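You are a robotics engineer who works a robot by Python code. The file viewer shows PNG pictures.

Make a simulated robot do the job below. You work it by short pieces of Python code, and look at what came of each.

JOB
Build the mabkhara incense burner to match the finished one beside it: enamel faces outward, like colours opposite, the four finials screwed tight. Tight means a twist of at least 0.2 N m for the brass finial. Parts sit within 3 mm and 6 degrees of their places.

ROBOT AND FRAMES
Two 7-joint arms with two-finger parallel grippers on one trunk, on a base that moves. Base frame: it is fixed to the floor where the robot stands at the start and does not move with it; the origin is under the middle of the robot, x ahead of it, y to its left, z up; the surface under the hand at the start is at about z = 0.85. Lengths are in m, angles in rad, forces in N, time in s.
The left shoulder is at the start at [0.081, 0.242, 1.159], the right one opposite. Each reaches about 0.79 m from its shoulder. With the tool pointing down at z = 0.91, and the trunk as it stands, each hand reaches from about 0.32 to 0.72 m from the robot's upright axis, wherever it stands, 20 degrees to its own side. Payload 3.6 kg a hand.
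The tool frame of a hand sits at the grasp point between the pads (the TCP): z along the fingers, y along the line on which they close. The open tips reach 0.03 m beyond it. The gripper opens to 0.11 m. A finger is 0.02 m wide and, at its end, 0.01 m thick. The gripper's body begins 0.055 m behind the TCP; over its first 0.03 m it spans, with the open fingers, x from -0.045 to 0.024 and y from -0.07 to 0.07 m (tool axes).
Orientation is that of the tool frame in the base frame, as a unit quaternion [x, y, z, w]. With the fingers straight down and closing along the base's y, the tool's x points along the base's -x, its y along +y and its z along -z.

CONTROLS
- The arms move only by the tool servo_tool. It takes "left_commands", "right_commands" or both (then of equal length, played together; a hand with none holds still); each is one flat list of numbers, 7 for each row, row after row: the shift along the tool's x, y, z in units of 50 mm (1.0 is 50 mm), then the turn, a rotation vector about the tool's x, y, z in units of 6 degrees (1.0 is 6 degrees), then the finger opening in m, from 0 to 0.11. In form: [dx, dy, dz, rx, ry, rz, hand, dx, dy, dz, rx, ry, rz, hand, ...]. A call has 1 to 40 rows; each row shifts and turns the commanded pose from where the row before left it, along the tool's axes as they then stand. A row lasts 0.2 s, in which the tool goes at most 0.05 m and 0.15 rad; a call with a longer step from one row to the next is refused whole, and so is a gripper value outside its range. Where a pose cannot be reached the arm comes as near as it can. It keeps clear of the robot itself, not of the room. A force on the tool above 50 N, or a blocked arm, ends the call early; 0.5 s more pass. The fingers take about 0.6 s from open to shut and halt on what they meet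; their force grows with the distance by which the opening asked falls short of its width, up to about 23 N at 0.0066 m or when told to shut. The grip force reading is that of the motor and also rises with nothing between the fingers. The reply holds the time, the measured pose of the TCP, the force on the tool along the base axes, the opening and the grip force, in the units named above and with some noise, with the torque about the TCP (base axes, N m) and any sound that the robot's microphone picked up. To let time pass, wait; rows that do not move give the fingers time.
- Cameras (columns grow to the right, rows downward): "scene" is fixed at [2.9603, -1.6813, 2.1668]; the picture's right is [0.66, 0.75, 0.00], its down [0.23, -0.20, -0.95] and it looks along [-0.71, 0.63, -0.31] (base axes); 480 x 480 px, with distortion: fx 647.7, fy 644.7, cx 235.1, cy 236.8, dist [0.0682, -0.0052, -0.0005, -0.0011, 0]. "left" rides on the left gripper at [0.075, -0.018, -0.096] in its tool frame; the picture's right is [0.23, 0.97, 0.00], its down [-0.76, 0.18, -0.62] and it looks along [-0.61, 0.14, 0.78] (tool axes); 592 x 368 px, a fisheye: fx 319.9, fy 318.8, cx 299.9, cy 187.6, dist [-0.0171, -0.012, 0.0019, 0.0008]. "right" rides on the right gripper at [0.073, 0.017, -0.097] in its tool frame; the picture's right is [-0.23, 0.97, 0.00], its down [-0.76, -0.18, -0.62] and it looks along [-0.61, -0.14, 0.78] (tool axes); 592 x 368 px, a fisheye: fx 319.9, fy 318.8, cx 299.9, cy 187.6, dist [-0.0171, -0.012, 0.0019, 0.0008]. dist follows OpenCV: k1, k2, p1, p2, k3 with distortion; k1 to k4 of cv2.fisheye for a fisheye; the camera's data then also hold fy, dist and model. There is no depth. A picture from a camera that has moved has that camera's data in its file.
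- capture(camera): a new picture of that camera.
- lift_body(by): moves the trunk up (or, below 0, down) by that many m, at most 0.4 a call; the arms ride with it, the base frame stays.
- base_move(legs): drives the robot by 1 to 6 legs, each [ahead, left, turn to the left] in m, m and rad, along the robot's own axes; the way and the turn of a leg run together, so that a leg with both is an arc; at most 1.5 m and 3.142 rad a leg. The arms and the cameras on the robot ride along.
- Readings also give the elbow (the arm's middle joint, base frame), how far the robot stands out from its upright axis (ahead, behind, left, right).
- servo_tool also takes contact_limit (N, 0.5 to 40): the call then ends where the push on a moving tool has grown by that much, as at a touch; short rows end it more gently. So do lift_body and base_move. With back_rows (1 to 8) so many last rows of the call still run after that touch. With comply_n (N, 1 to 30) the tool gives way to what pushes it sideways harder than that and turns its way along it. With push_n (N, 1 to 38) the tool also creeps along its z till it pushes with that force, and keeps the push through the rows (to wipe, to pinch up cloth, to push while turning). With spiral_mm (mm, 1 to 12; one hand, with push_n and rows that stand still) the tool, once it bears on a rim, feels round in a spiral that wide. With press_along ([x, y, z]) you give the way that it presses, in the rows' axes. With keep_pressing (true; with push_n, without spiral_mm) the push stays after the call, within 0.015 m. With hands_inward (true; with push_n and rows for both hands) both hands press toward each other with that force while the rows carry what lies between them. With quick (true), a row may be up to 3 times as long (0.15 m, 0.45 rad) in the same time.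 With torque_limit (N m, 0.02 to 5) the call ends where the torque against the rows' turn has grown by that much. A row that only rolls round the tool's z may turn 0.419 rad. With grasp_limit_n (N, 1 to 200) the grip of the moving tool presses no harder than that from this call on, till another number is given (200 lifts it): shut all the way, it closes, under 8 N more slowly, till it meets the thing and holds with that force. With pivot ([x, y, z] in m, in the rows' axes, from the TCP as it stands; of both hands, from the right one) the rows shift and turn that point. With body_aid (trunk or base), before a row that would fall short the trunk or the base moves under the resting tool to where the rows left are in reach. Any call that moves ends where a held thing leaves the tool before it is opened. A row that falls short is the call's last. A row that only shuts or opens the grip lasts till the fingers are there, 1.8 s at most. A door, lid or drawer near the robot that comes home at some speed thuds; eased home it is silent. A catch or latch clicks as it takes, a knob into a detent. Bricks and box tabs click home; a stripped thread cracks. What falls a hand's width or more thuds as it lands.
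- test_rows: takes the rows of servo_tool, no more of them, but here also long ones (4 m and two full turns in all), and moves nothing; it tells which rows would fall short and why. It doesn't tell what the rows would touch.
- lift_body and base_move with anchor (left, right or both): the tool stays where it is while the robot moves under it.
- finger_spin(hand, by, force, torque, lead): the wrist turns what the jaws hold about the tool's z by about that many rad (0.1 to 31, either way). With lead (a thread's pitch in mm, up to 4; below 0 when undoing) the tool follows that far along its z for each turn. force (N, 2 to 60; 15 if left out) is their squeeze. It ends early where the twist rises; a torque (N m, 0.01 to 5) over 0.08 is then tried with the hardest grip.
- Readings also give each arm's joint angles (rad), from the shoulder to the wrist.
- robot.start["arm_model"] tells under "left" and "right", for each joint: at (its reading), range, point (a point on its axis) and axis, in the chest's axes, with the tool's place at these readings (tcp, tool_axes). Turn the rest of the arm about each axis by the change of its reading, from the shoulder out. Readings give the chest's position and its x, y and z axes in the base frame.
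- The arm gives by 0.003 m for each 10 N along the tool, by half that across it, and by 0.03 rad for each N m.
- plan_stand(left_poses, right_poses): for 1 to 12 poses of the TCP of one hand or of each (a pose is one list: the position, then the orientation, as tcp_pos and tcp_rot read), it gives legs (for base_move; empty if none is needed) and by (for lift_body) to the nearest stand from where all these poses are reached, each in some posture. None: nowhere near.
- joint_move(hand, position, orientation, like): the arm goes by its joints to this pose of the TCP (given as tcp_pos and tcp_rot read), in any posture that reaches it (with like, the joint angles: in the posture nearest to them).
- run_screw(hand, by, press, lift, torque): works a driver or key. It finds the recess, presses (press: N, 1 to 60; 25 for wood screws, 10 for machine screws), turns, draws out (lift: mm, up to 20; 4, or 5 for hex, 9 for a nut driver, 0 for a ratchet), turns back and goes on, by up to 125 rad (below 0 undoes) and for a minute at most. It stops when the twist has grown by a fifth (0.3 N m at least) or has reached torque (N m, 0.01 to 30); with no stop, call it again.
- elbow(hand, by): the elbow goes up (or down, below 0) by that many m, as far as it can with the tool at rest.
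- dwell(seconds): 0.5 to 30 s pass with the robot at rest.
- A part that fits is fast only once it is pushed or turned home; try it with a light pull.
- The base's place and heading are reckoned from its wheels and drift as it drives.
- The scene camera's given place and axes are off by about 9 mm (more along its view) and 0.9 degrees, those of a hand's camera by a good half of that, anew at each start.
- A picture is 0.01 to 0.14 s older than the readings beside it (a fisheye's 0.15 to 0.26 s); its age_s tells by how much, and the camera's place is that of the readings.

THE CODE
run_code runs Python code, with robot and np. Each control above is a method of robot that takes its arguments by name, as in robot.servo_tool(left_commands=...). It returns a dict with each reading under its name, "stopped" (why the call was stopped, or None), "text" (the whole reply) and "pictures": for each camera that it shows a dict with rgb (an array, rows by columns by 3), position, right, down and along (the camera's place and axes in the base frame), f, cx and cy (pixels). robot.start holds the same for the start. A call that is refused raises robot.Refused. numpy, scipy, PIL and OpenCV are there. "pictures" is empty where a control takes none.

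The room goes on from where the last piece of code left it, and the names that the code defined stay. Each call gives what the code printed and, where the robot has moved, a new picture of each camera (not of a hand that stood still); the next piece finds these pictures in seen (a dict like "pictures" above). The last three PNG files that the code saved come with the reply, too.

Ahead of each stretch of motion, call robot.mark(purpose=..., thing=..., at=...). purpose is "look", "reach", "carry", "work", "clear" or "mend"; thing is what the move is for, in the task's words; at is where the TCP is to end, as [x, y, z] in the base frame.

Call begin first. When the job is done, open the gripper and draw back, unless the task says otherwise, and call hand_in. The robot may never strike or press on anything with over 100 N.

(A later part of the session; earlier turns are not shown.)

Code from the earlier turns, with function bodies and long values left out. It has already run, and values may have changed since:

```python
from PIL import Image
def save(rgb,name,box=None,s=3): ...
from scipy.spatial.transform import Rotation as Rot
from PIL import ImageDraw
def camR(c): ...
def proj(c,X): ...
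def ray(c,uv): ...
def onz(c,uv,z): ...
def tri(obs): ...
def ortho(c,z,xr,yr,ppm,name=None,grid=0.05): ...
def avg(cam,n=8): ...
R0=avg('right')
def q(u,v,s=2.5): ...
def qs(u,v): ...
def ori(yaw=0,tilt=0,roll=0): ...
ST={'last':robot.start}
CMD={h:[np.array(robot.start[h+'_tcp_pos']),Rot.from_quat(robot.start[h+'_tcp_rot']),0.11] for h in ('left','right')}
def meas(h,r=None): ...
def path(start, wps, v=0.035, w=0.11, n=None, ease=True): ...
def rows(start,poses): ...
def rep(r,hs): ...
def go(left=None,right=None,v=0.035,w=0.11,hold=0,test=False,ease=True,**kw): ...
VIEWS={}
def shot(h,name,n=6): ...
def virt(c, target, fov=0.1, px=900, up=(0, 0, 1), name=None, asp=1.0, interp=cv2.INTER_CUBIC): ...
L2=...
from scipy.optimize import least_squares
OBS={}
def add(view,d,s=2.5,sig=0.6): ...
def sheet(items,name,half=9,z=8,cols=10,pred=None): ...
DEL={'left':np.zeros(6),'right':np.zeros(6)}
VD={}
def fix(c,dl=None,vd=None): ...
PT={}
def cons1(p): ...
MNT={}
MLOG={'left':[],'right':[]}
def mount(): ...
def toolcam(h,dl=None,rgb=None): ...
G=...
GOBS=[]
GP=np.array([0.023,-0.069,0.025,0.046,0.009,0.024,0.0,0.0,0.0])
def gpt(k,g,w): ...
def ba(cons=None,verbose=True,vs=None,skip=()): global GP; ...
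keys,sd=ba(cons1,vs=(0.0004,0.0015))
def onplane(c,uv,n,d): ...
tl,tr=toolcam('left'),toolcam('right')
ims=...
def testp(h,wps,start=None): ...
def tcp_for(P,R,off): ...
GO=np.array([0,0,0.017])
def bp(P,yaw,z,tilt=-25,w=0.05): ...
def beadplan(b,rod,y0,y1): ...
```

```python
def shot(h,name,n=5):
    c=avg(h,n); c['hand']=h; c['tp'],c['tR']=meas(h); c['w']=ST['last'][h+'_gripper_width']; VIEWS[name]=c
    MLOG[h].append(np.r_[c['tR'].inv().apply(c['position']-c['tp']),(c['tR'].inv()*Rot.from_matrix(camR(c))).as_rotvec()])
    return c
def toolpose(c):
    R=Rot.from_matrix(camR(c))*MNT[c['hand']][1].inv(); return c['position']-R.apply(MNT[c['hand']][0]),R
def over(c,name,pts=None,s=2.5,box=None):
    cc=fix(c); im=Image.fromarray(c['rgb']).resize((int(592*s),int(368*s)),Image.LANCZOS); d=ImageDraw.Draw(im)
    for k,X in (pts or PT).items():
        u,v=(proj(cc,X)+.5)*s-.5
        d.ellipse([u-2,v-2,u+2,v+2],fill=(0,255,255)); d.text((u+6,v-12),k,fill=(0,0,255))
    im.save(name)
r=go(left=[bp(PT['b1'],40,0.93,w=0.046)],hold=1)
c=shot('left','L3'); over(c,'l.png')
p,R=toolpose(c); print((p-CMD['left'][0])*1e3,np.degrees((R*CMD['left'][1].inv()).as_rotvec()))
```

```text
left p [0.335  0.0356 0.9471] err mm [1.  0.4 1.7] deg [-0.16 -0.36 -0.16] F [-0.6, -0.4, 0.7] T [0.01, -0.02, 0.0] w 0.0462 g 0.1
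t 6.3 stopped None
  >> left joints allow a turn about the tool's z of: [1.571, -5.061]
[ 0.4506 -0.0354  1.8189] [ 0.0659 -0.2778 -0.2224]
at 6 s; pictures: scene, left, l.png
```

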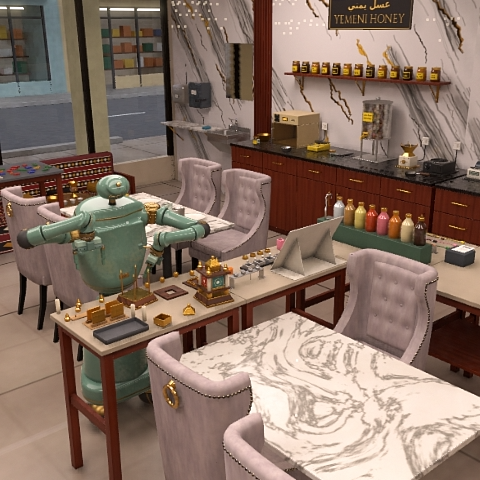

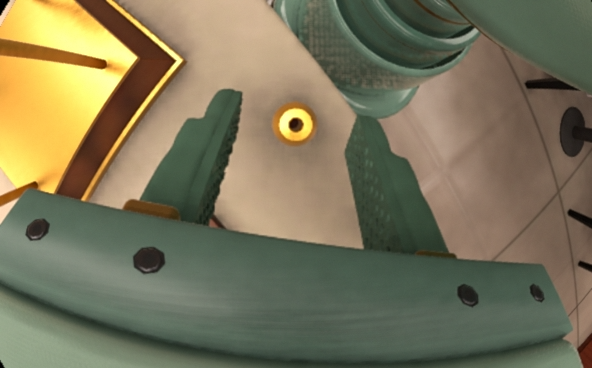

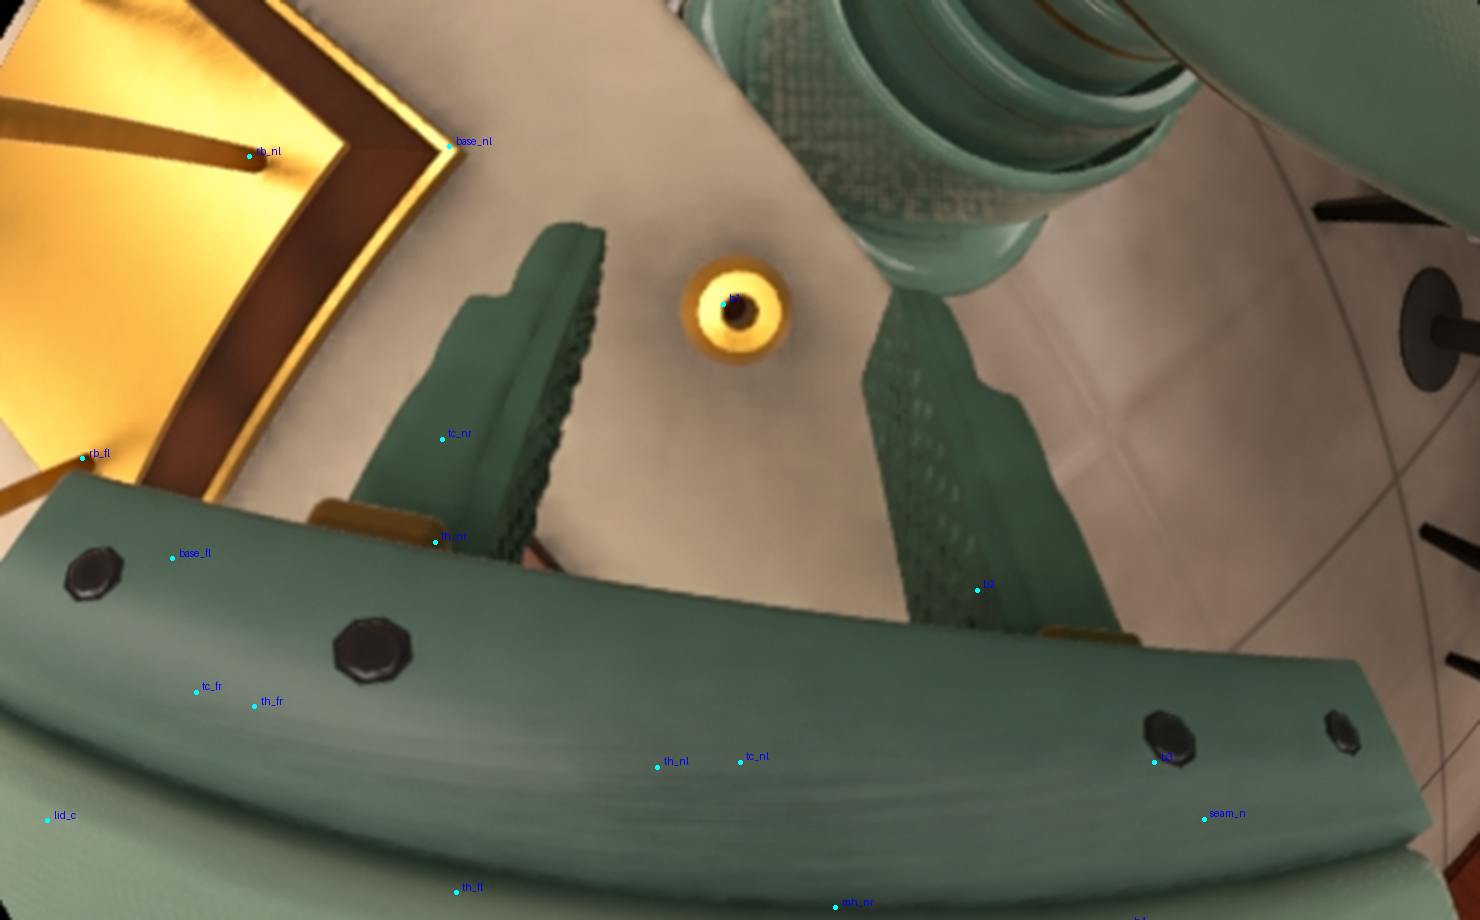

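```python
c2=avg('left',3); print(c2['position']-c['position'],c2['along']-c['along'],np.abs(c2['rgb'].astype(int)-c['rgb']).mean(),c2['age_s'])
add('L3',dict(b1=(739.5,311),rb_nl=(255,161),rb_fl=(86,464),base_nl=(461,149)))
GOBS+= [('left','fm+',q(606,230),0.0462),('left','fp+',q(893,290),0.0462),('left','fp-',q(862,381),0.0462)]
keys,sd=ba(cons1)
keys,sd=ba(cons1,vs=(0.001,0.002))
for k,s_ in zip(keys,sd):
    if k[0] in 'br': print(k,PT[k],np.round(s_*1e3,1))
print(ST['last']['text'])
```

```text
[0. 0. 0.] [ 0. -0. -0.] 4.937470928809244 0.225
left mm [ 2.45 10.64 12.68] +- [0.23 0.66 0.58] deg [-0.72 -0.2   0.53] +- [0.09 0.08 0.07] [ 0.0603 -0.0121 -0.0925]
right mm [ 0.56  2.72 -4.71] +- [0.28 0.71 0.64] deg [-0.3   0.11 -0.59] +- [0.11 0.08 0.07] [ 0.0736  0.0181 -0.1024]
grip [ 0.0241 -0.0682  0.0251  0.0457  0.0093  0.0249  0.0006  0.0002 -0.0001] res 0.47 1.02
L0 rms 0.41 {'base_nl': (-0.2, -1.1), 'st_nr': (-1.1, 0.2)} 
L1 rms 0.2 {} 
L2 rms 0.55 {'b1': (1.3, 0.0), 'rt_nl': (1.3, 0.4), 'rt_fl': (1.1, 0.1), 'base_nl': (1.4, 0.1), 'pT_r': (-1.0, 0.9)} 
L3 rms 1.13 {'b1': (-2.8, -0.5), 'base_nl': (-1.1, 0.1)} 
R0 rms 0.49 {'b1': (1.4, -0.1), 'rt_nr': (-0.2, 1.2)} 
R1 rms 0.64 {'pT_r': (-0.6, -1.6)} 
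left mm [ 2.57 10.89 13.97] +- [0.3  1.31 1.54] deg [-0.41 -0.32  0.64] +- [0.19 0.12 0.09] [ 0.0593 -0.0117 -0.0917]
right mm [ 0.74  3.21 -3.31] +- [0.39 1.34 1.55] deg [ 0.11  0.06 -0.39] +- [0.21 0.15 0.1 ] [ 0.0723  0.018  -0.1016]
grip [ 0.0236 -0.0674  0.0248  0.0452  0.0093  0.0258  0.0005  0.     -0.0001] res 0.32 0.81
L0 rms 0.3 {} (array([0. , 0.1, 1. ]), array([-0.04, -0.03,  0.01]))
L1 rms 0.14 {} (array([-0.1, -0.2, -0. ]), array([-0.01,  0.01, -0.04]))
L2 rms 0.36 {} (array([-0.3,  1.2,  0.2]), array([ 0.01, -0.01,  0.02]))
L3 rms 0.22 {} (array([ 0.5, -1.3, -0.9]), array([-0.03, -0.02,  0.01]))
R0 rms 0.35 {} (array([0.9, 0.2, 0.6]), array([-0.05, -0.03,  0.16]))
R1 rms 0.32 {} (array([-1.1, -0.1, -1. ]), array([ 0.02,  0.06, -0.11]))
b1 [0.3262 0.0312 0.877 ] [1.  0.8 2.4]
b2 [0.3211 0.1282 0.877 ] [1.1 1.2 2.4]
b3 [0.3072 0.228  0.8771] [1.2 1.7 2.4]
b4 [0.3495 0.3043 0.8771] [1.3 2.2 2.4]
rb_nr [ 0.398  -0.1597  0.8919] [1.  0.8 2.1]
rb_nl [ 0.3848 -0.068   0.8919] [1.  0.7 2.1]
rb_fl [ 0.4765 -0.0552  0.8919] [1.2 0.7 2.1]
rt_nr [ 0.398  -0.1598  1.0186] [1.  0.8 1.9]
rt_nl [ 0.3847 -0.0683  1.0187] [0.9 0.7 1.9]
rt_fl [ 0.4766 -0.0554  1.0187] [1.2 0.7 1.9]
base_nl [ 0.3522 -0.044   0.8584] [1.  0.8 2.3]
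base_nr [ 0.3749 -0.1925  0.8584] [1.2 1.1 2.3]
base_fl [ 0.5009 -0.0234  0.8584] [1.6 0.9 2.4]
rk_nl [ 0.4804 -0.2312  0.8519] [1.6 1.1 2.7]
rb_fr [ 0.4904 -0.1462  0.8919] [1.5 1.  2.1]
rk_fl [ 0.5698 -0.234   0.8528] [3.2 1.2 4.5]
t: 6.3
left_tcp_pos: [0.335, 0.0356, 0.9471]
left_tcp_rot: [-0.332, 0.918, -0.076, -0.201]
left_contact_force: [-0.6, -0.4, 0.7]
left_ft_torque: [0.01, -0.02, 0.0]
left_gripper_width: 0.0462
left_gripper_force: 0.1
left_joint angles: [1.517, 0.524, -1.463, 2.087, -1.908, 1.665, -1.422]
left_elbow: [0.3587, 0.3741, 1.1007]
right_tcp_pos: [0.4212, -0.3309, 1.1192]
right_tcp_rot: [0.102, 0.994, -0.005, 0.045]
right_contact_force: [-0.3, 0.4, 0.9]
right_ft_torque: [-0.02, 0.01, -0.01]
right_gripper_width: 0.11
right_gripper_force: 0.1
right_joint angles: [2.154, 1.197, -1.545, 2.035, -2.166, 2.297, -2.908]
right_elbow: [0.2095, -0.5198, 1.2212]
left joints allow a turn about the tool's z of: [1.571, -5.061]
trunk travel left (down, up): [-0.275, 0.488]
robot x, y, heading: [-0.0022, 0.0008, -0.003]
stands out: [0.463, 0.279, 0.434, 0.588]
chest position: [0.0611, -0.0, 1.1621]
chest axes: [[0.9854, 0.0, -0.1703], [0.0, 1.0, 0.0001], [0.1703, -0.0001, 0.9854]]
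at 6 s; pictures: none, as the robot has not moved
```

```python
def sync(h,c):
    # offset of the true tool pose from the commanded one, seen in picture c
    p,R=toolpose(c); return p-CMD[h][0],R*CMD[h][1].inv()
def comp(wp,e):
    return (np.array(wp[0])-e[0],e[1].inv()*wp[1],wp[2])
c=VIEWS['L3']; e=sync('left',c)
B=onz(fix(c),q(739.5,311),0.876); print(B)
robot.mark(purpose='reach',thing='first brass bead',at=list(map(float,bp(B,40,0.865)[0])))
r=go(left=[comp(bp(B,40,0.865,w=0.044),e)],v=0.025)
def grip(h,w,n=1,**kw):
    r=robot.servo_tool(**{h+'_commands':[0,0,0,0,0,0,w]*n},**kw); CMD[h][2]=w; ST['last']=r; rep(r,[h]); return r
r=grip('left',0.0)
c=shot('left','L4'); over(c,'l.png',{'B':B}); print(sync('left',c)[0],toolpose(c)[0]-bp(B,40,0.865)[0])
```

```text
[0.3255 0.0329 0.876 ]
left p [0.3311 0.0379 0.8817] err mm [0.5 0.3 3.1] deg [ 0.11 -0.3  -0.09] F [0.3, -1.0, 7.4] T [-0.03, 0.04, -0.01] w 0.0434 g 0.0
t 7.5 stopped None
  >> left joints allow a turn about the tool's z of: [1.571, -4.887]
left p [0.3305 0.0391 0.8828] err mm [-0.1  1.5  4.2] deg [-0.06 -0.24 -0.18] F [0.4, 0.0, 5.7] T [-0.08, 0.01, -0.03] w 0.0248 g 23.1
t 8.3 stopped None
  >> left joints allow a turn about the tool's z of: [1.571, -4.887]
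[-0.0016  0.0021  0.0029] [-0.002   0.0022  0.0011]
at 8 s; pictures: scene, left, l.png
```

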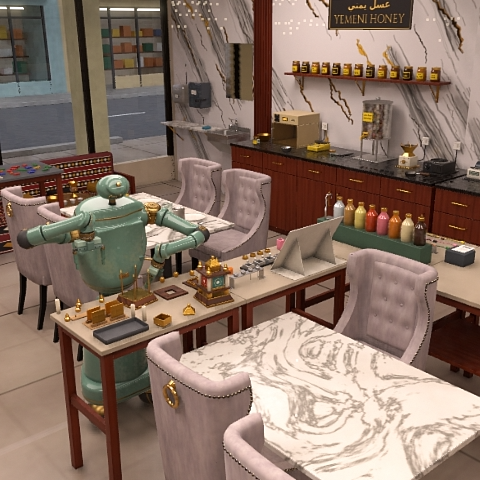

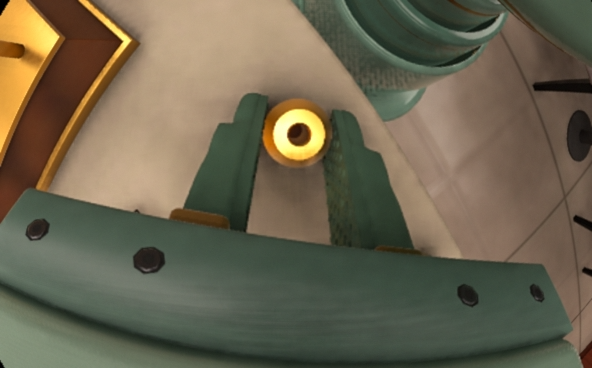

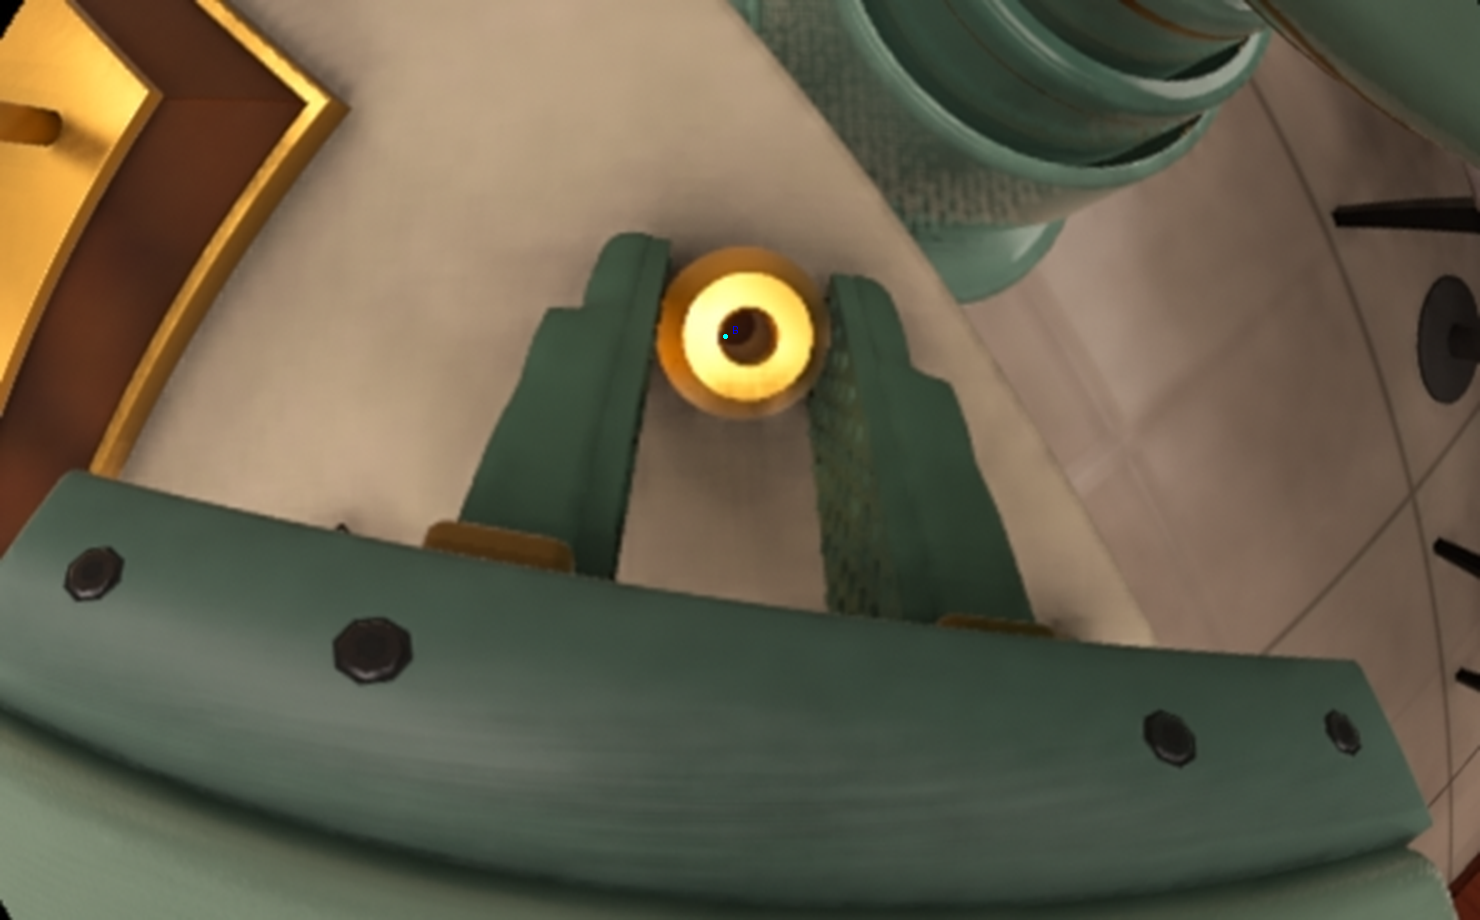

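```python
add('L4',dict(rb_nl=(46,127),base_nl=(331,104)))
add('L3',dict(bt_nl=(346,146),br_nl=(439,151))); add('L4',dict(bt_nl=(155,95),br_nl=(307,102)))
add('L2',dict(bt_nl=(605,175),br_nl=(634,168))); add('L0',dict(bt_nl=(472,74),br_nl=(506,49))); add('R0',dict(br_nl=(1047,166)))
for v,c in VIEWS.items():
    p,R=toolpose(c); print(v,np.round((p-c['tp'])*1e3,1),np.round(np.degrees((R*c['tR'].inv()).as_rotvec()),2))
keys,sd=ba(cons1,vs=(0.001,0.002))
BK={v:dict(c) for v,c in VIEWS.items()}; dk={h:DEL[h].copy() for h in DEL}
for v,c in VIEWS.items():
    m=MNT[c['hand']]; c['position']=c['tp']+c['tR'].apply(m[0]); c['right'],c['down'],c['along']=(c['tR']*m[1]).as_matrix().T
print('--- from TCP readings')
keys,sd=ba(cons1,vs=(0.001,0.002))
for v in VIEWS: VIEWS[v].update(BK[v])
DEL.update(dk)
```

```text
L0 [-1.3  0.1 -0.5] [ 0.07 -0.07  0.05]
R0 [ 0.1  0.1 -0.8] [-0.05  0.    0.11]
L1 [-0.4  0.2 -0.6] [0.01 0.04 0.04]
R1 [0.6 1.2 0.7] [ 0.06 -0.02 -0.1 ]
L2 [-0.  -1.   0.2] [-0.13  0.01 -0.03]
L3 [-0.6 -0.4  0.1] [ 0.22  0.08 -0.06]
L4 [-1.5  0.6 -1.3] [-0.01 -0.08  0.02]
left mm [ 2.53 11.03 13.73] +- [0.29 1.21 1.48] deg [-0.38 -0.3   0.65] +- [0.18 0.12 0.09] [ 0.0594 -0.0118 -0.0919]
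right mm [ 0.79  3.36 -3.59] +- [0.39 1.24 1.49] deg [ 0.15  0.04 -0.39] +- [0.2  0.15 0.1 ] [ 0.0723  0.018  -0.1019]
grip [ 0.0236 -0.0676  0.0249  0.0453  0.0093  0.0257  0.0005  0.0001 -0.0001] res 0.31 0.81
L0 rms 0.41 {'br_nl': (0.3, -2.0)} (array([-0.2,  0.3,  1.2]), array([-0.03, -0.02,  0.  ]))
L1 rms 0.15 {} (array([-0.2, -0.1, -0. ]), array([ 0.  ,  0.02, -0.03]))
L2 rms 0.38 {} (array([-0.4,  1.2,  0.1]), array([ 0.02, -0.01,  0.01]))
L3 rms 0.33 {} (array([ 0.1, -1.1, -0.8]), array([-0.02, -0.02, -0.  ]))
L4 rms 0.44 {} (array([ 1. , -0.5,  0. ]), array([-0.02, -0.01,  0.02]))
R0 rms 0.36 {} (array([0.8, 0.3, 0.5]), array([-0.05, -0.02,  0.17]))
R1 rms 0.31 {} (array([-1.1, -0.1, -1. ]), array([ 0.02,  0.06, -0.12]))
--- from TCP readings
left mm [ 2.6  11.01 13.74] +- [0.3  1.19 1.45] deg [-0.39 -0.35  0.69] +- [0.18 0.12 0.09] [ 0.0594 -0.0117 -0.0919]
right mm [ 0.78  3.32 -3.56] +- [0.4  1.21 1.47] deg [ 0.12  0.05 -0.35] +- [0.2  0.15 0.11] [ 0.0723  0.018  -0.1018]
grip [ 0.0236 -0.0676  0.0248  0.0453  0.0093  0.0257  0.0005  0.0001 -0.0001] res 0.31 0.83
L0 rms 0.4 {'br_nl': (0.3, -2.0)} (array([-0.4,  0.4,  0.9]), array([ 0.01, -0.03,  0.03]))
L1 rms 0.14 {} (array([-0.2, -0.2, -0.1]), array([-0.01,  0.03, -0.03]))
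L2 rms 0.38 {} (array([-0. ,  0.2,  0.5]), array([-0.06, -0.02, -0.01]))
L3 rms 0.32 {} (array([ 0.1, -1.4, -0.7]), array([-0.03, -0.01, -0.02]))
L4 rms 0.46 {} (array([ 0.2, -0.1, -0.6]), array([0.  , 0.01, 0.01]))
R0 rms 0.37 {} (array([1. , 0.2, 0.2]), array([-0.1 , -0.01,  0.23]))
R1 rms 0.31 {} (array([-0.5,  0.5, -0.2]), array([ 0.11,  0.01, -0.16]))
at 8 s; pictures: none, as the robot has not moved
```

```python
def best(c,cmd=None):
    # camera with its pose averaged from camera data and TCP reading
    p,R=toolpose(c); m=MNT[c['hand']]; ps=[p,c['tp']]; Rs=[R,c['tR']]
    p=np.mean(ps,0); R=Rot.concatenate(Rs).mean(); o=dict(c)
    o['position']=p+R.apply(m[0]); o['right'],o['down'],o['along']=(R*m[1]).as_matrix().T; o['P'],o['R']=p,R
    return o
def shot(h,name,n=5):
    c=avg(h,n); c['hand']=h; c['tp'],c['tR']=meas(h); c['w']=ST['last'][h+'_gripper_width']; c['cmd']=list(CMD[h])
    MLOG[h].append(np.r_[c['tR'].inv().apply(c['position']-c['tp']),(c['tR'].inv()*Rot.from_matrix(camR(c))).as_rotvec()])
    c=best(c); VIEWS[name]=c
    print(name,'pose-cmd mm',np.round((c['P']-CMD[h][0])*1e3,1),'deg',np.round(np.degrees((c['R']*CMD[h][1].inv()).as_rotvec()),2))
    return c
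for v in list(VIEWS): VIEWS[v]=best(VIEWS[v])
keys,sd=ba(cons1,vs=(0.0006,0.0015))
c=VIEWS['L4']; Bt=onz(fix(c),q(748,336),0.877); HB=c['R'].inv().apply(Bt-c['P']); print('bead top in tool',HB, 'rods',[PT['rt_'+k] for k in ('nr','nl','fl')])
UP=c['R'].inv().apply([0,0,1]); print(UP)
PT['rt_fr']=np.r_[PT['rb_fr'][:2],PT['rt_nr'][2]]
def hp(P,yaw,z,off,tilt=-25,w=0.0,back=0):
    R=ori(yaw,tilt); P=np.array([P[0]+back*np.cos(np.radians(yaw)),P[1]+back*np.sin(np.radians(yaw)),z]); return (P-R.apply(off),R,w)
wps=[hp(Bt,42,0.93,HB),hp([0.335,0.01],90,1.03,HB),hp([0.355,-0.08],150,1.07,HB),hp(PT['rt_nr'],188,1.058,HB,back=0.022)]
r=go(left=wps,test=True)
if 'short' not in r['text']:
    robot.mark(purpose='carry',thing='first brass bead onto the near right rod',at=list(map(float,hp(PT['rt_nr'],188,0.919,HB)[0])))
    r=go(left=wps,w=0.125,hold=1)
    c=shot('left','L5'); over(c,'l.png',{**{k:PT[k] for k in PT if k[:2] in('rt','rb','ba','bt','br')},'B':c['P']+c['R'].apply(HB)})
```

```text
left mm [ 2.54 11.11 13.52] +- [0.27 0.95 1.11] deg [-0.38 -0.31  0.67] +- [0.15 0.11 0.08] [ 0.0594 -0.0118 -0.0922]
right mm [ 0.78  3.4  -3.82] +- [0.37 0.98 1.14] deg [ 0.13  0.05 -0.4 ] +- [0.17 0.13 0.09] [ 0.0724  0.018  -0.1021]
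grip [ 0.0236 -0.0678  0.0249  0.0454  0.0093  0.0256  0.0006  0.0001 -0.0001] res 0.31 0.78
L0 rms 0.42 {'rb_fl': (-0.4, 1.1), 'br_nl': (0.3, -2.1)} (array([-0.1,  0.2,  0.7]), array([ 0.  , -0.03,  0.01]))
L1 rms 0.16 {} (array([-0.1, -0.1, -0.1]), array([-0.01,  0.02, -0.02]))
L2 rms 0.4 {} (array([-0.2,  0.5,  0.1]), array([ 0.  , -0.01,  0.01]))
L3 rms 0.36 {} (array([ 0. , -1.1, -0.4]), array([-0.03,  0.  , -0.02]))
L4 rms 0.45 {} (array([ 0.4, -0. , -0.1]), array([-0.  , -0.01,  0.01]))
R0 rms 0.39 {} (array([0.6, 0.2, 0.2]), array([-0.05, -0.04,  0.16]))
R1 rms 0.36 {} (array([-0.5,  0. , -0.3]), array([ 0.04,  0.05, -0.1 ]))
bead top in tool [0.0047 0.0002 0.0079] rods [array([ 0.398 , -0.1598,  1.0188]), array([ 0.3848, -0.0683,  1.0188]), array([ 0.4767, -0.0554,  1.0188])]
[ 0.4239 -0.0018 -0.9057]
26 every row is in reach
left p [ 0.3685 -0.165   1.0657] err mm [-0.1 -1.3  2.6] deg [ 0.18 -0.36 -0.21] F [0.2, -0.9, -0.5] T [-0.02, -0.02, 0.02] w 0.0248 g 22.6
t 13.8 stopped None
  >> left joints allow a turn about the tool's z of: [4.538, -1.92]
L5 pose-cmd mm [-1.7 -1.7  1.7] deg [ 0.14 -0.3  -0.17]
at 14 s; pictures: scene, left, l.png
```

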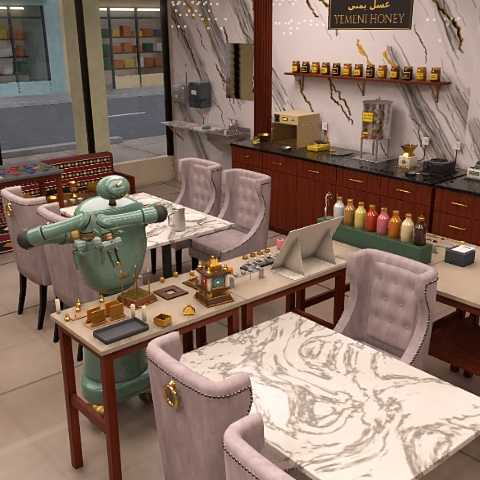

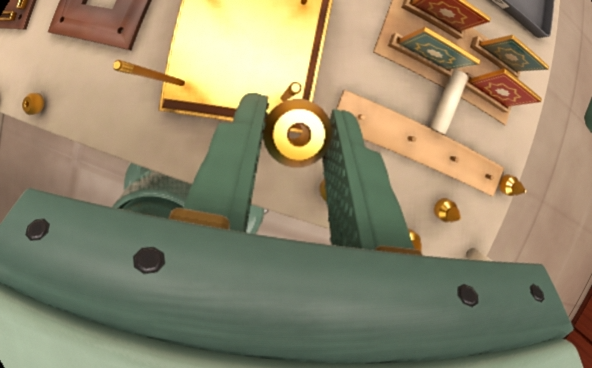

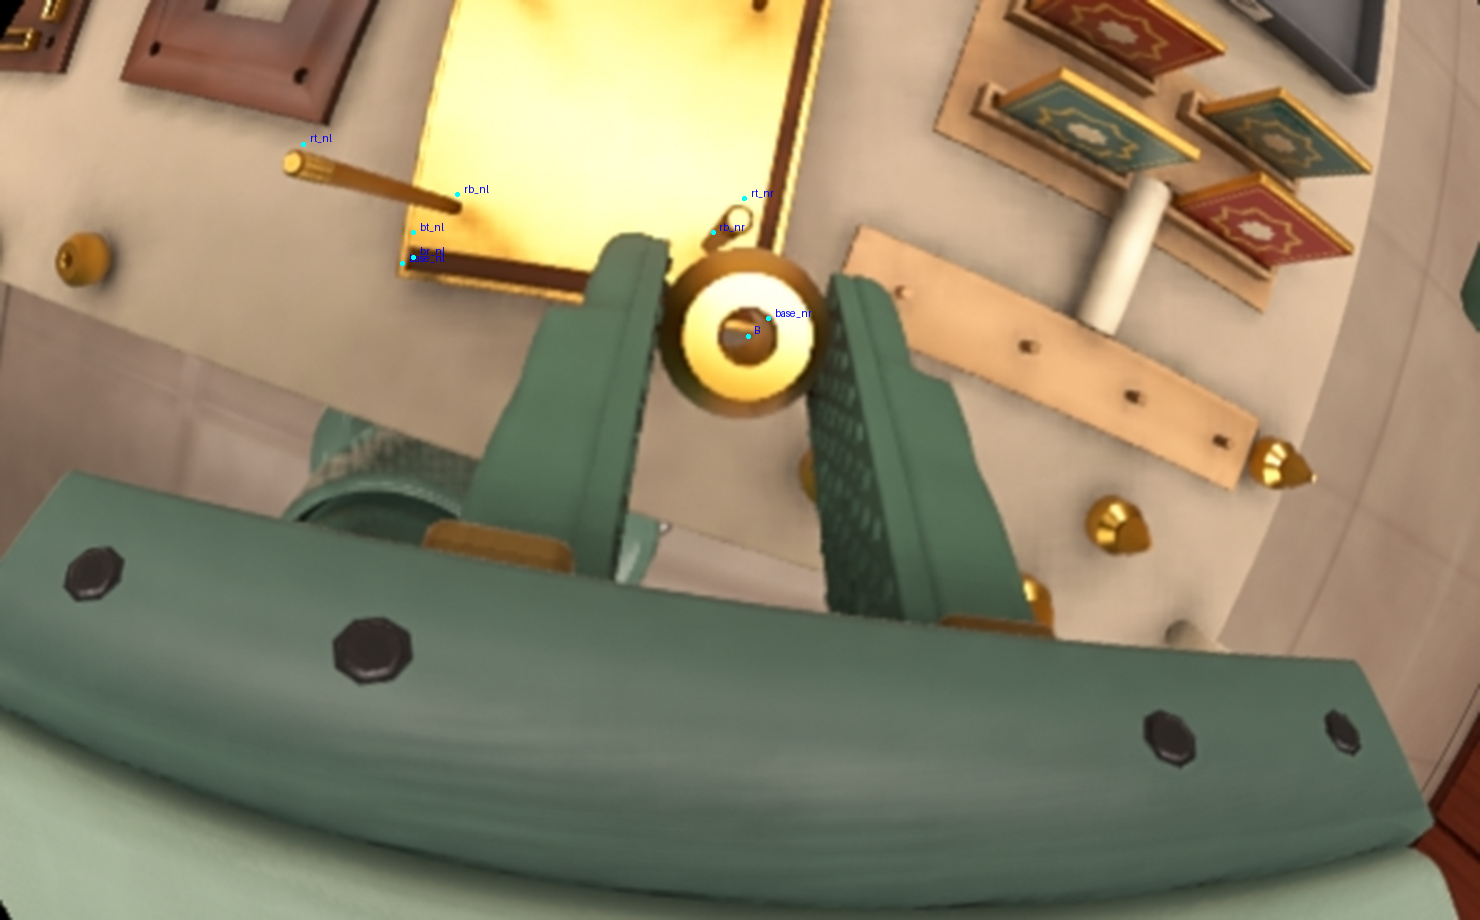

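```python
for k in [k for k in OBS if k[1] in('pT_l','pT_r','rk_fl','tc_fr')]+[('L0','br_nl')]: OBS.pop(k,None)
add('L5',dict(rt_nr=(739,218),rb_nr=(711,245),rt_nl=(293,163),rb_nl=(455,208),th_nr=(300,75),th_nl=(155,48),mh_nr=(49,41),b2=(64,260),base_nl=(399,276),br_nl=(411,268),st_fl=(861,226),st_nr=(1229,489),rk_nl=(934,129)))
keys,sd=ba(cons1,vs=(0.0007,0.0015))
for k,s_ in zip(keys,sd):
    if k[0] in 'brt': print(k,PT[k],np.round(s_*1e3,1))
sheet([k for k in OBS if k[0] in('L5','L4','L3')],'r.png',half=12,z=6)
c=VIEWS['L4']; Bt=onz(fix(c),q(748,336),PT['b1'][2]); HB=c['R'].inv().apply(Bt-c['P']); print('bead top in tool',HB)
c=VIEWS['L5']; print(onz(fix(c),q(739,218),PT['rt_nr'][2]),onz(fix(c),q(711,245),PT['rb_nr'][2]),c['P']+c['R'].apply(HB))
```

```text
left mm [ 2.5   9.54 15.35] +- [0.24 0.71 1.06] deg [-0.2  -0.27  0.7 ] +- [0.09 0.09 0.08] [ 0.0595 -0.0118 -0.0897]
right mm [ 0.78  1.86 -2.12] +- [0.35 0.75 1.1 ] deg [ 0.3   0.06 -0.43] +- [0.14 0.13 0.09] [ 0.0726  0.0181 -0.0998]
grip [ 0.0236 -0.0651  0.025   0.0456  0.0093  0.0288  0.0008  0.0002 -0.0001] res 0.32 0.7
L0 rms 0.31 {} (array([-0.2, -0.1,  1.1]), array([-0.02, -0.05, -0.01]))
L1 rms 0.22 {} (array([-0.4, -0.4, -0.2]), array([-0.03,  0.05, -0.04]))
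L2 rms 0.37 {} (array([-0. ,  0.5, -0.1]), array([ 0.03, -0.03, -0.03]))
L3 rms 0.34 {} (array([-0.2, -0.5, -0.4]), array([-0.01,  0.  , -0.01]))
L4 rms 0.42 {} (array([ 0.2,  0.1, -0.2]), array([0.  , 0.  , 0.01]))
L5 rms 0.28 {} (array([ 0.9,  0.1, -0.6]), array([ 0.01, -0.05,  0.04]))
R0 rms 0.4 {'b1': (1.0, 0.1)} (array([0.7, 0.3, 0.8]), array([-0.04, -0.04,  0.11]))
R1 rms 0.38 {} (array([-0.8,  0. , -0. ]), array([ 0.04,  0.05, -0.07]))
th_nr [0.4218 0.0298 0.8608] [0.7 0.6 1.7]
th_nl [0.4236 0.1212 0.8607] [0.8 0.9 1.8]
th_fr [0.5131 0.0271 0.8607] [1.1 0.7 1.8]
th_fl [0.5162 0.1193 0.8607] [1.1 0.9 1.8]
b1 [0.3246 0.0309 0.8774] [0.6 0.6 1.8]
b2 [0.3197 0.1276 0.8774] [0.7 0.9 1.8]
b3 [0.3059 0.2268 0.8775] [0.8 1.3 1.8]
b4 [0.3481 0.3026 0.8774] [1.  1.7 1.8]
rb_nr [ 0.3964 -0.1595  0.8911] [0.6 0.6 1.4]
rb_nl [ 0.3831 -0.0682  0.8911] [0.5 0.5 1.3]
rb_fl [ 0.4744 -0.0552  0.891 ] [0.8 0.5 1.4]
rt_nr [ 0.3964 -0.1595  1.0179] [0.6 0.5 1.3]
rt_nl [ 0.3831 -0.0681  1.0181] [0.5 0.5 1.3]
rt_fl [ 0.4745 -0.0553  1.018 ] [0.7 0.5 1.3]
base_nl [ 0.3508 -0.0439  0.8576] [0.5 0.5 1.6]
base_nr [ 0.3729 -0.192   0.8576] [0.8 0.9 1.6]
base_fl [ 0.4985 -0.0235  0.8576] [1.  0.7 1.6]
rk_nl [ 0.4783 -0.2311  0.8507] [1.1 0.8 2.2]
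rb_fr [ 0.4885 -0.1463  0.8911] [1.  0.8 1.4]
bt_nl [ 0.3656 -0.055   0.8874] [0.6 0.7 1.6]
br_nl [ 0.3547 -0.0478  0.8572] [0.5 0.5 1.6]
bead top in tool [ 0.0063 -0.0001  0.0082]
[ 0.3955 -0.1597  1.0179] [ 0.3955 -0.16    0.8911] [ 0.3761 -0.1641  1.0601]
at 14 s; pictures: r.png
```

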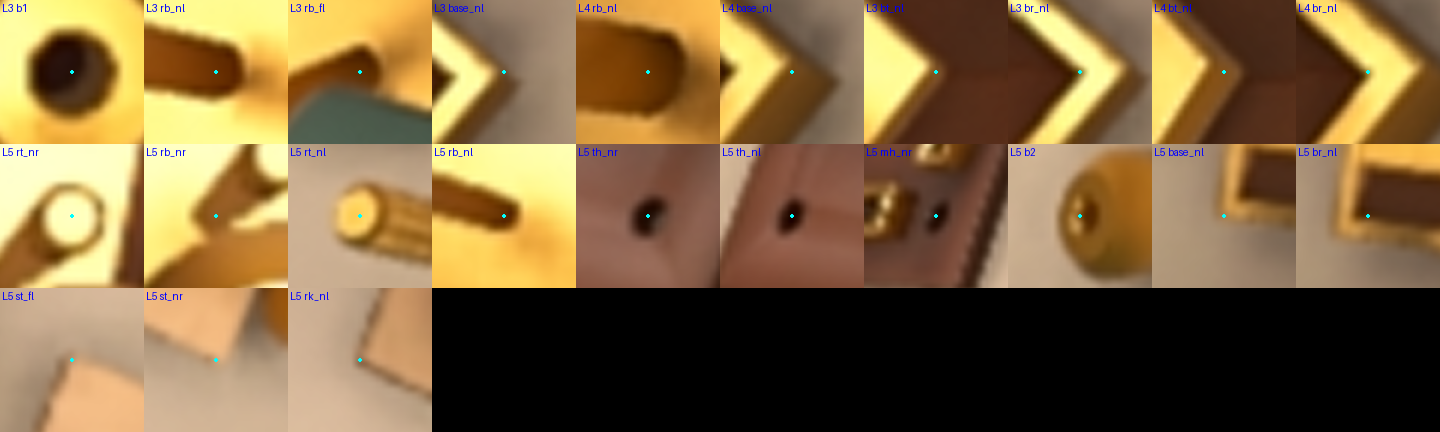

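```python
def rel(h,d,w=None,R=None):
    return (CMD[h][0]+np.array(d,float),CMD[h][1] if R is None else R*CMD[h][1],CMD[h][2] if w is None else w)
def line(h,d,step=0.005,w=None,hold=0,**kw):
    d=np.array(d,float); n=max(1,int(np.ceil(np.linalg.norm(d)/step-1e-6))); w=CMD[h][2] if w is None else w
    ps=[(CMD[h][0]+d*(i+1)/n,CMD[h][1],w) for i in range(n)]; ps+=[ps[-1]]*hold
    r=robot.servo_tool(**{h+'_commands':rows(CMD[h],ps)},**kw); ST['last']=r; CMD[h]=list(ps[-1]); rep(r,[h])
    if r['stopped']: CMD[h][0]=meas(h,r)[0]
    return r
c=VIEWS['L5']; d=onz(fix(c),q(739,218),PT['rt_nr'][2])-(c['P']+c['R'].apply(HB)); print(d)
r=go(left=[rel('left',[d[0],d[1],-0.010])],v=0.012)
r=line('left',[0,0,-0.028],contact_limit=3,hold=1)
c=shot('left','L6'); over(c,'l.png',{**{k:PT[k] for k in PT if k[:2] in('rt','rb','ba','bt','br')},'B':c['P']+c['R'].apply(HB)}); print(c['P']+c['R'].apply(HB))
```

```text
[ 0.0194  0.0044 -0.0422]
left p [ 0.3859 -0.1597  1.0545] err mm [-2.1 -0.4  1.4] deg [ 0.14 -0.11 -0.1 ] F [-0.3, -0.1, -0.8] T [0.02, 0.0, -0.02] w 0.0248 g 23.3
t 15.4 stopped None
  >> left joints allow a turn about the tool's z of: [4.363, -1.92]
left p [ 0.3873 -0.1596  1.0317] err mm [-0.7 -0.3  6.6] deg [ 0.14 -0.11 -0.1 ] F [0.4, -1.1, -0.5] T [-0.03, 0.0, -0.02] w 0.0248 g 23.5
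t 17.2 stopped stopped in row 7 (left hand): the force on the tool changed by as much as was asked; the commanded pose now lies on the row's line, as far along as the tool got
  >> left joints allow a turn about the tool's z of: [4.538, -1.92] | stopped in row 7 (left hand): the force on the tool changed by as much as was asked; the commanded pose now lies on the row's line, as far along as the tool got
L6 pose-cmd mm [-0.7 -0.7  0.5] deg [ 0.11 -0.17 -0.2 ]
[ 0.3957 -0.159   1.0274]
at 17 s; pictures: scene, left, l.png
```

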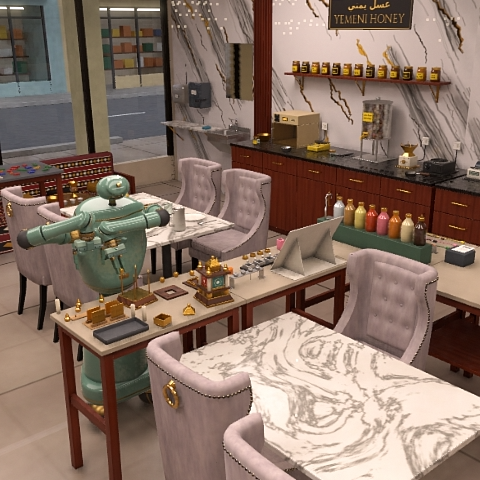

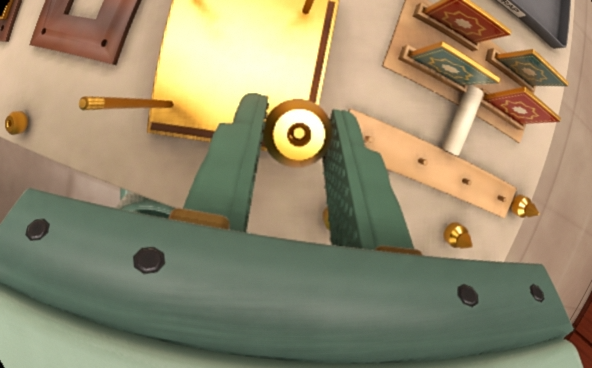

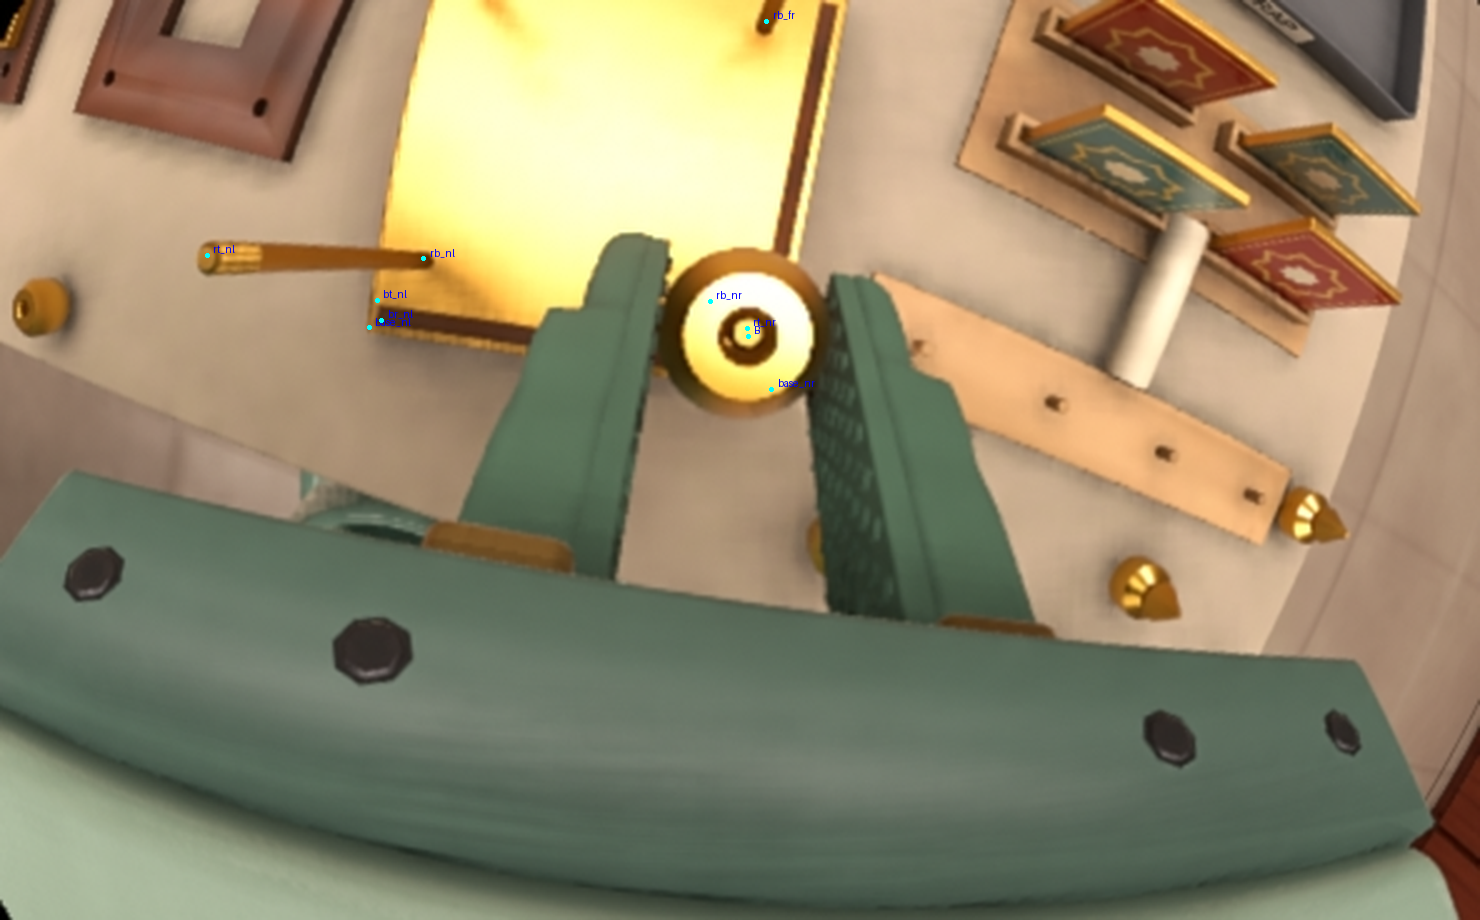

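```python
robot.mark(purpose='carry',thing='first brass bead down its rod',at=list(map(float,CMD['left'][0]+[0,0,-0.110])))
r=line('left',[0,0,-0.113],step=0.006,contact_limit=6,comply_n=2)
c=shot('left','L7'); over(c,'l.png',{**{k:PT[k] for k in PT if k[:2] in('rt','rb','ba','bt','br')},'B':c['P']+c['R'].apply(HB)}); print(c['P']+c['R'].apply(HB))
```

```text
left p [ 0.3883 -0.1595  0.9205] err mm [1.  0.1 1.8] deg [ 0.12 -0.36 -0.46] F [-0.4, -2.5, 6.0] T [-0.05, -0.03, -0.05] w 0.0248 g 22.9
t 22.1 stopped None
  >> left joints allow a turn about the tool's z of: [4.538, -1.745]
L7 pose-cmd mm [ 0.4 -0.5  2.3] deg [ 0.1  -0.32 -0.44]
[ 0.3968 -0.1588  0.9163]
at 22 s; pictures: scene, left, l.png
```

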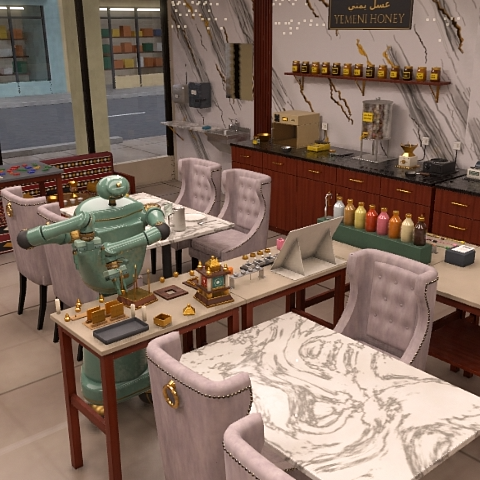

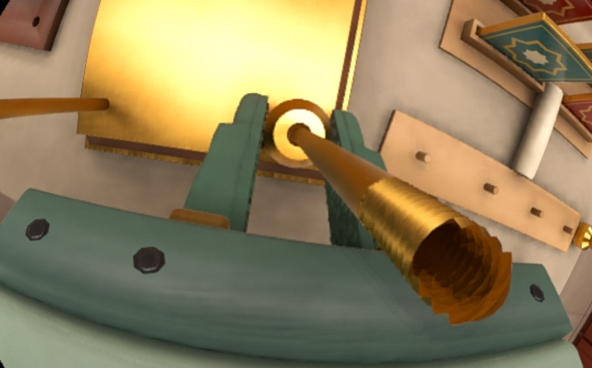

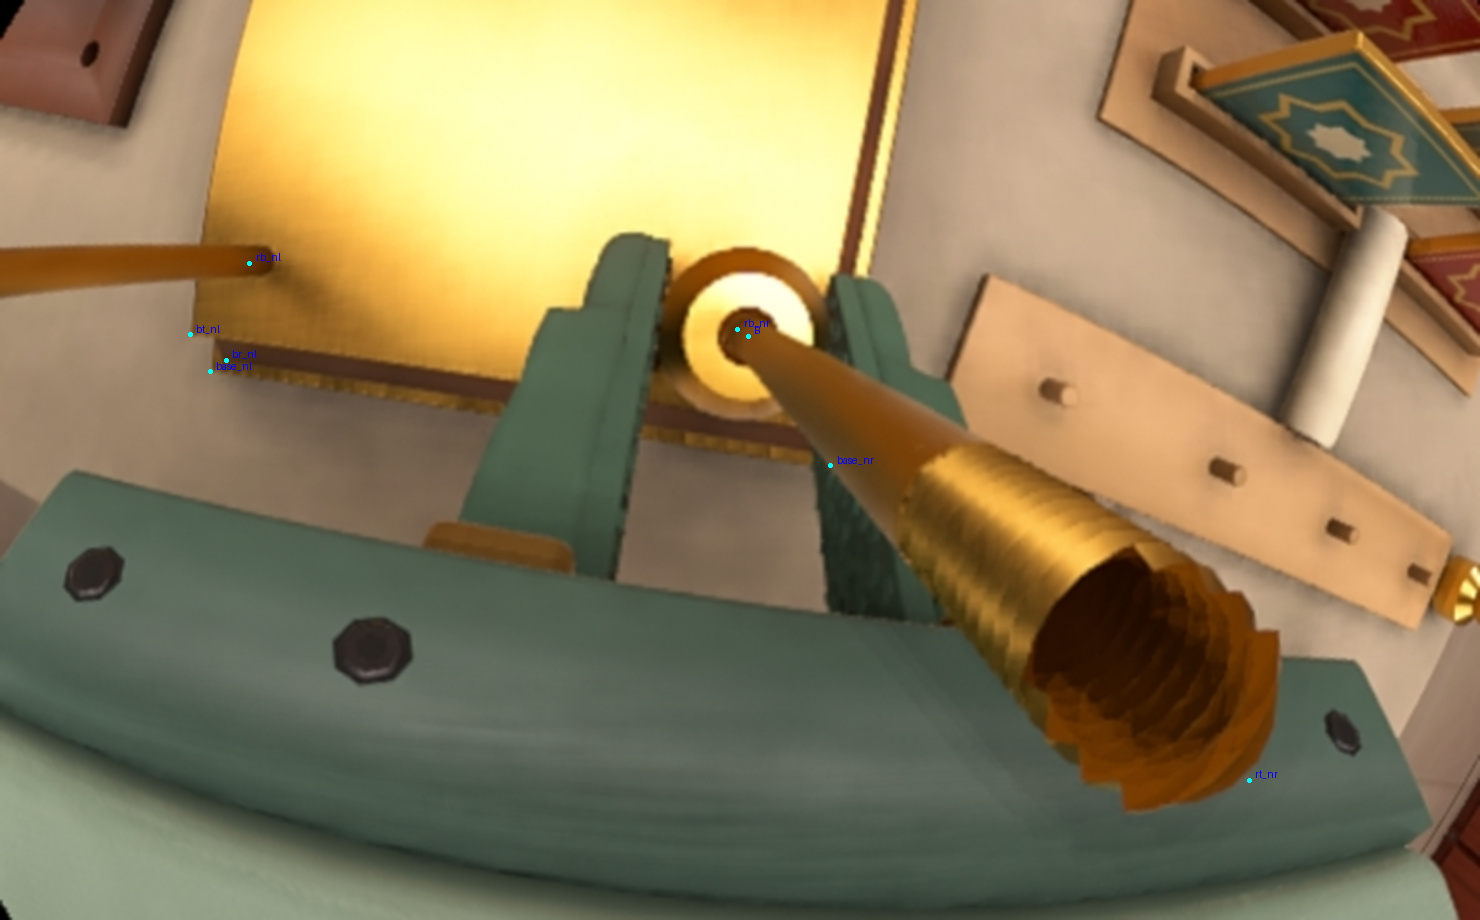

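```python
def back(h,dist,up=0,w=None):
    return (CMD[h][0]-CMD[h][1].apply([0,0,dist])+[0,0,up],CMD[h][1],CMD[h][2] if w is None else w)
robot.mark(purpose='clear',thing='first brass bead',at=list(map(float,back('left',0.09,0.03)[0])))
r=grip('left',0.044)
wps=[back('left',0.08,0.03),bp([0.345,-0.13],180,1.05,w=0.044),bp([0.36,0.03],120,1.045,w=0.046),bp(PT['b2'],65,0.93,w=0.046)]
r=go(left=wps,test=True)
if 'short' not in r['text']:
    robot.mark(purpose='reach',thing='second brass bead',at=list(map(float,bp(PT['b2'],65,0.867)[0])))
    r=go(left=wps,w=0.125,hold=1)
    c=shot('left','L8'); over(c,'l.png')
```

```text
left p [ 0.3883 -0.159   0.9206] err mm [1.  0.6 1.9] deg [-0.   -0.23 -0.49] F [0.3, 0.0, 0.2] T [0.0, -0.01, -0.02] w 0.0439 g 0.1
t 23.7 stopped None
  >> left joints allow a turn about the tool's z of: [4.538, -1.745]
24 every row is in reach
left p [0.3243 0.1362 0.9465] err mm [1.5 2.1 1.1] deg [-0.05 -0.55 -0.14] F [-0.4, -0.2, 0.0] T [0.03, -0.01, 0.03] w 0.0452 g 0.1
t 28.6 stopped None
  >> left joints allow a turn about the tool's z of: [1.92, -4.189]
L8 pose-cmd mm [0.6 1.4 1.6] deg [-0.06 -0.53 -0.14]
at 29 s; pictures: scene, left, l.png
```

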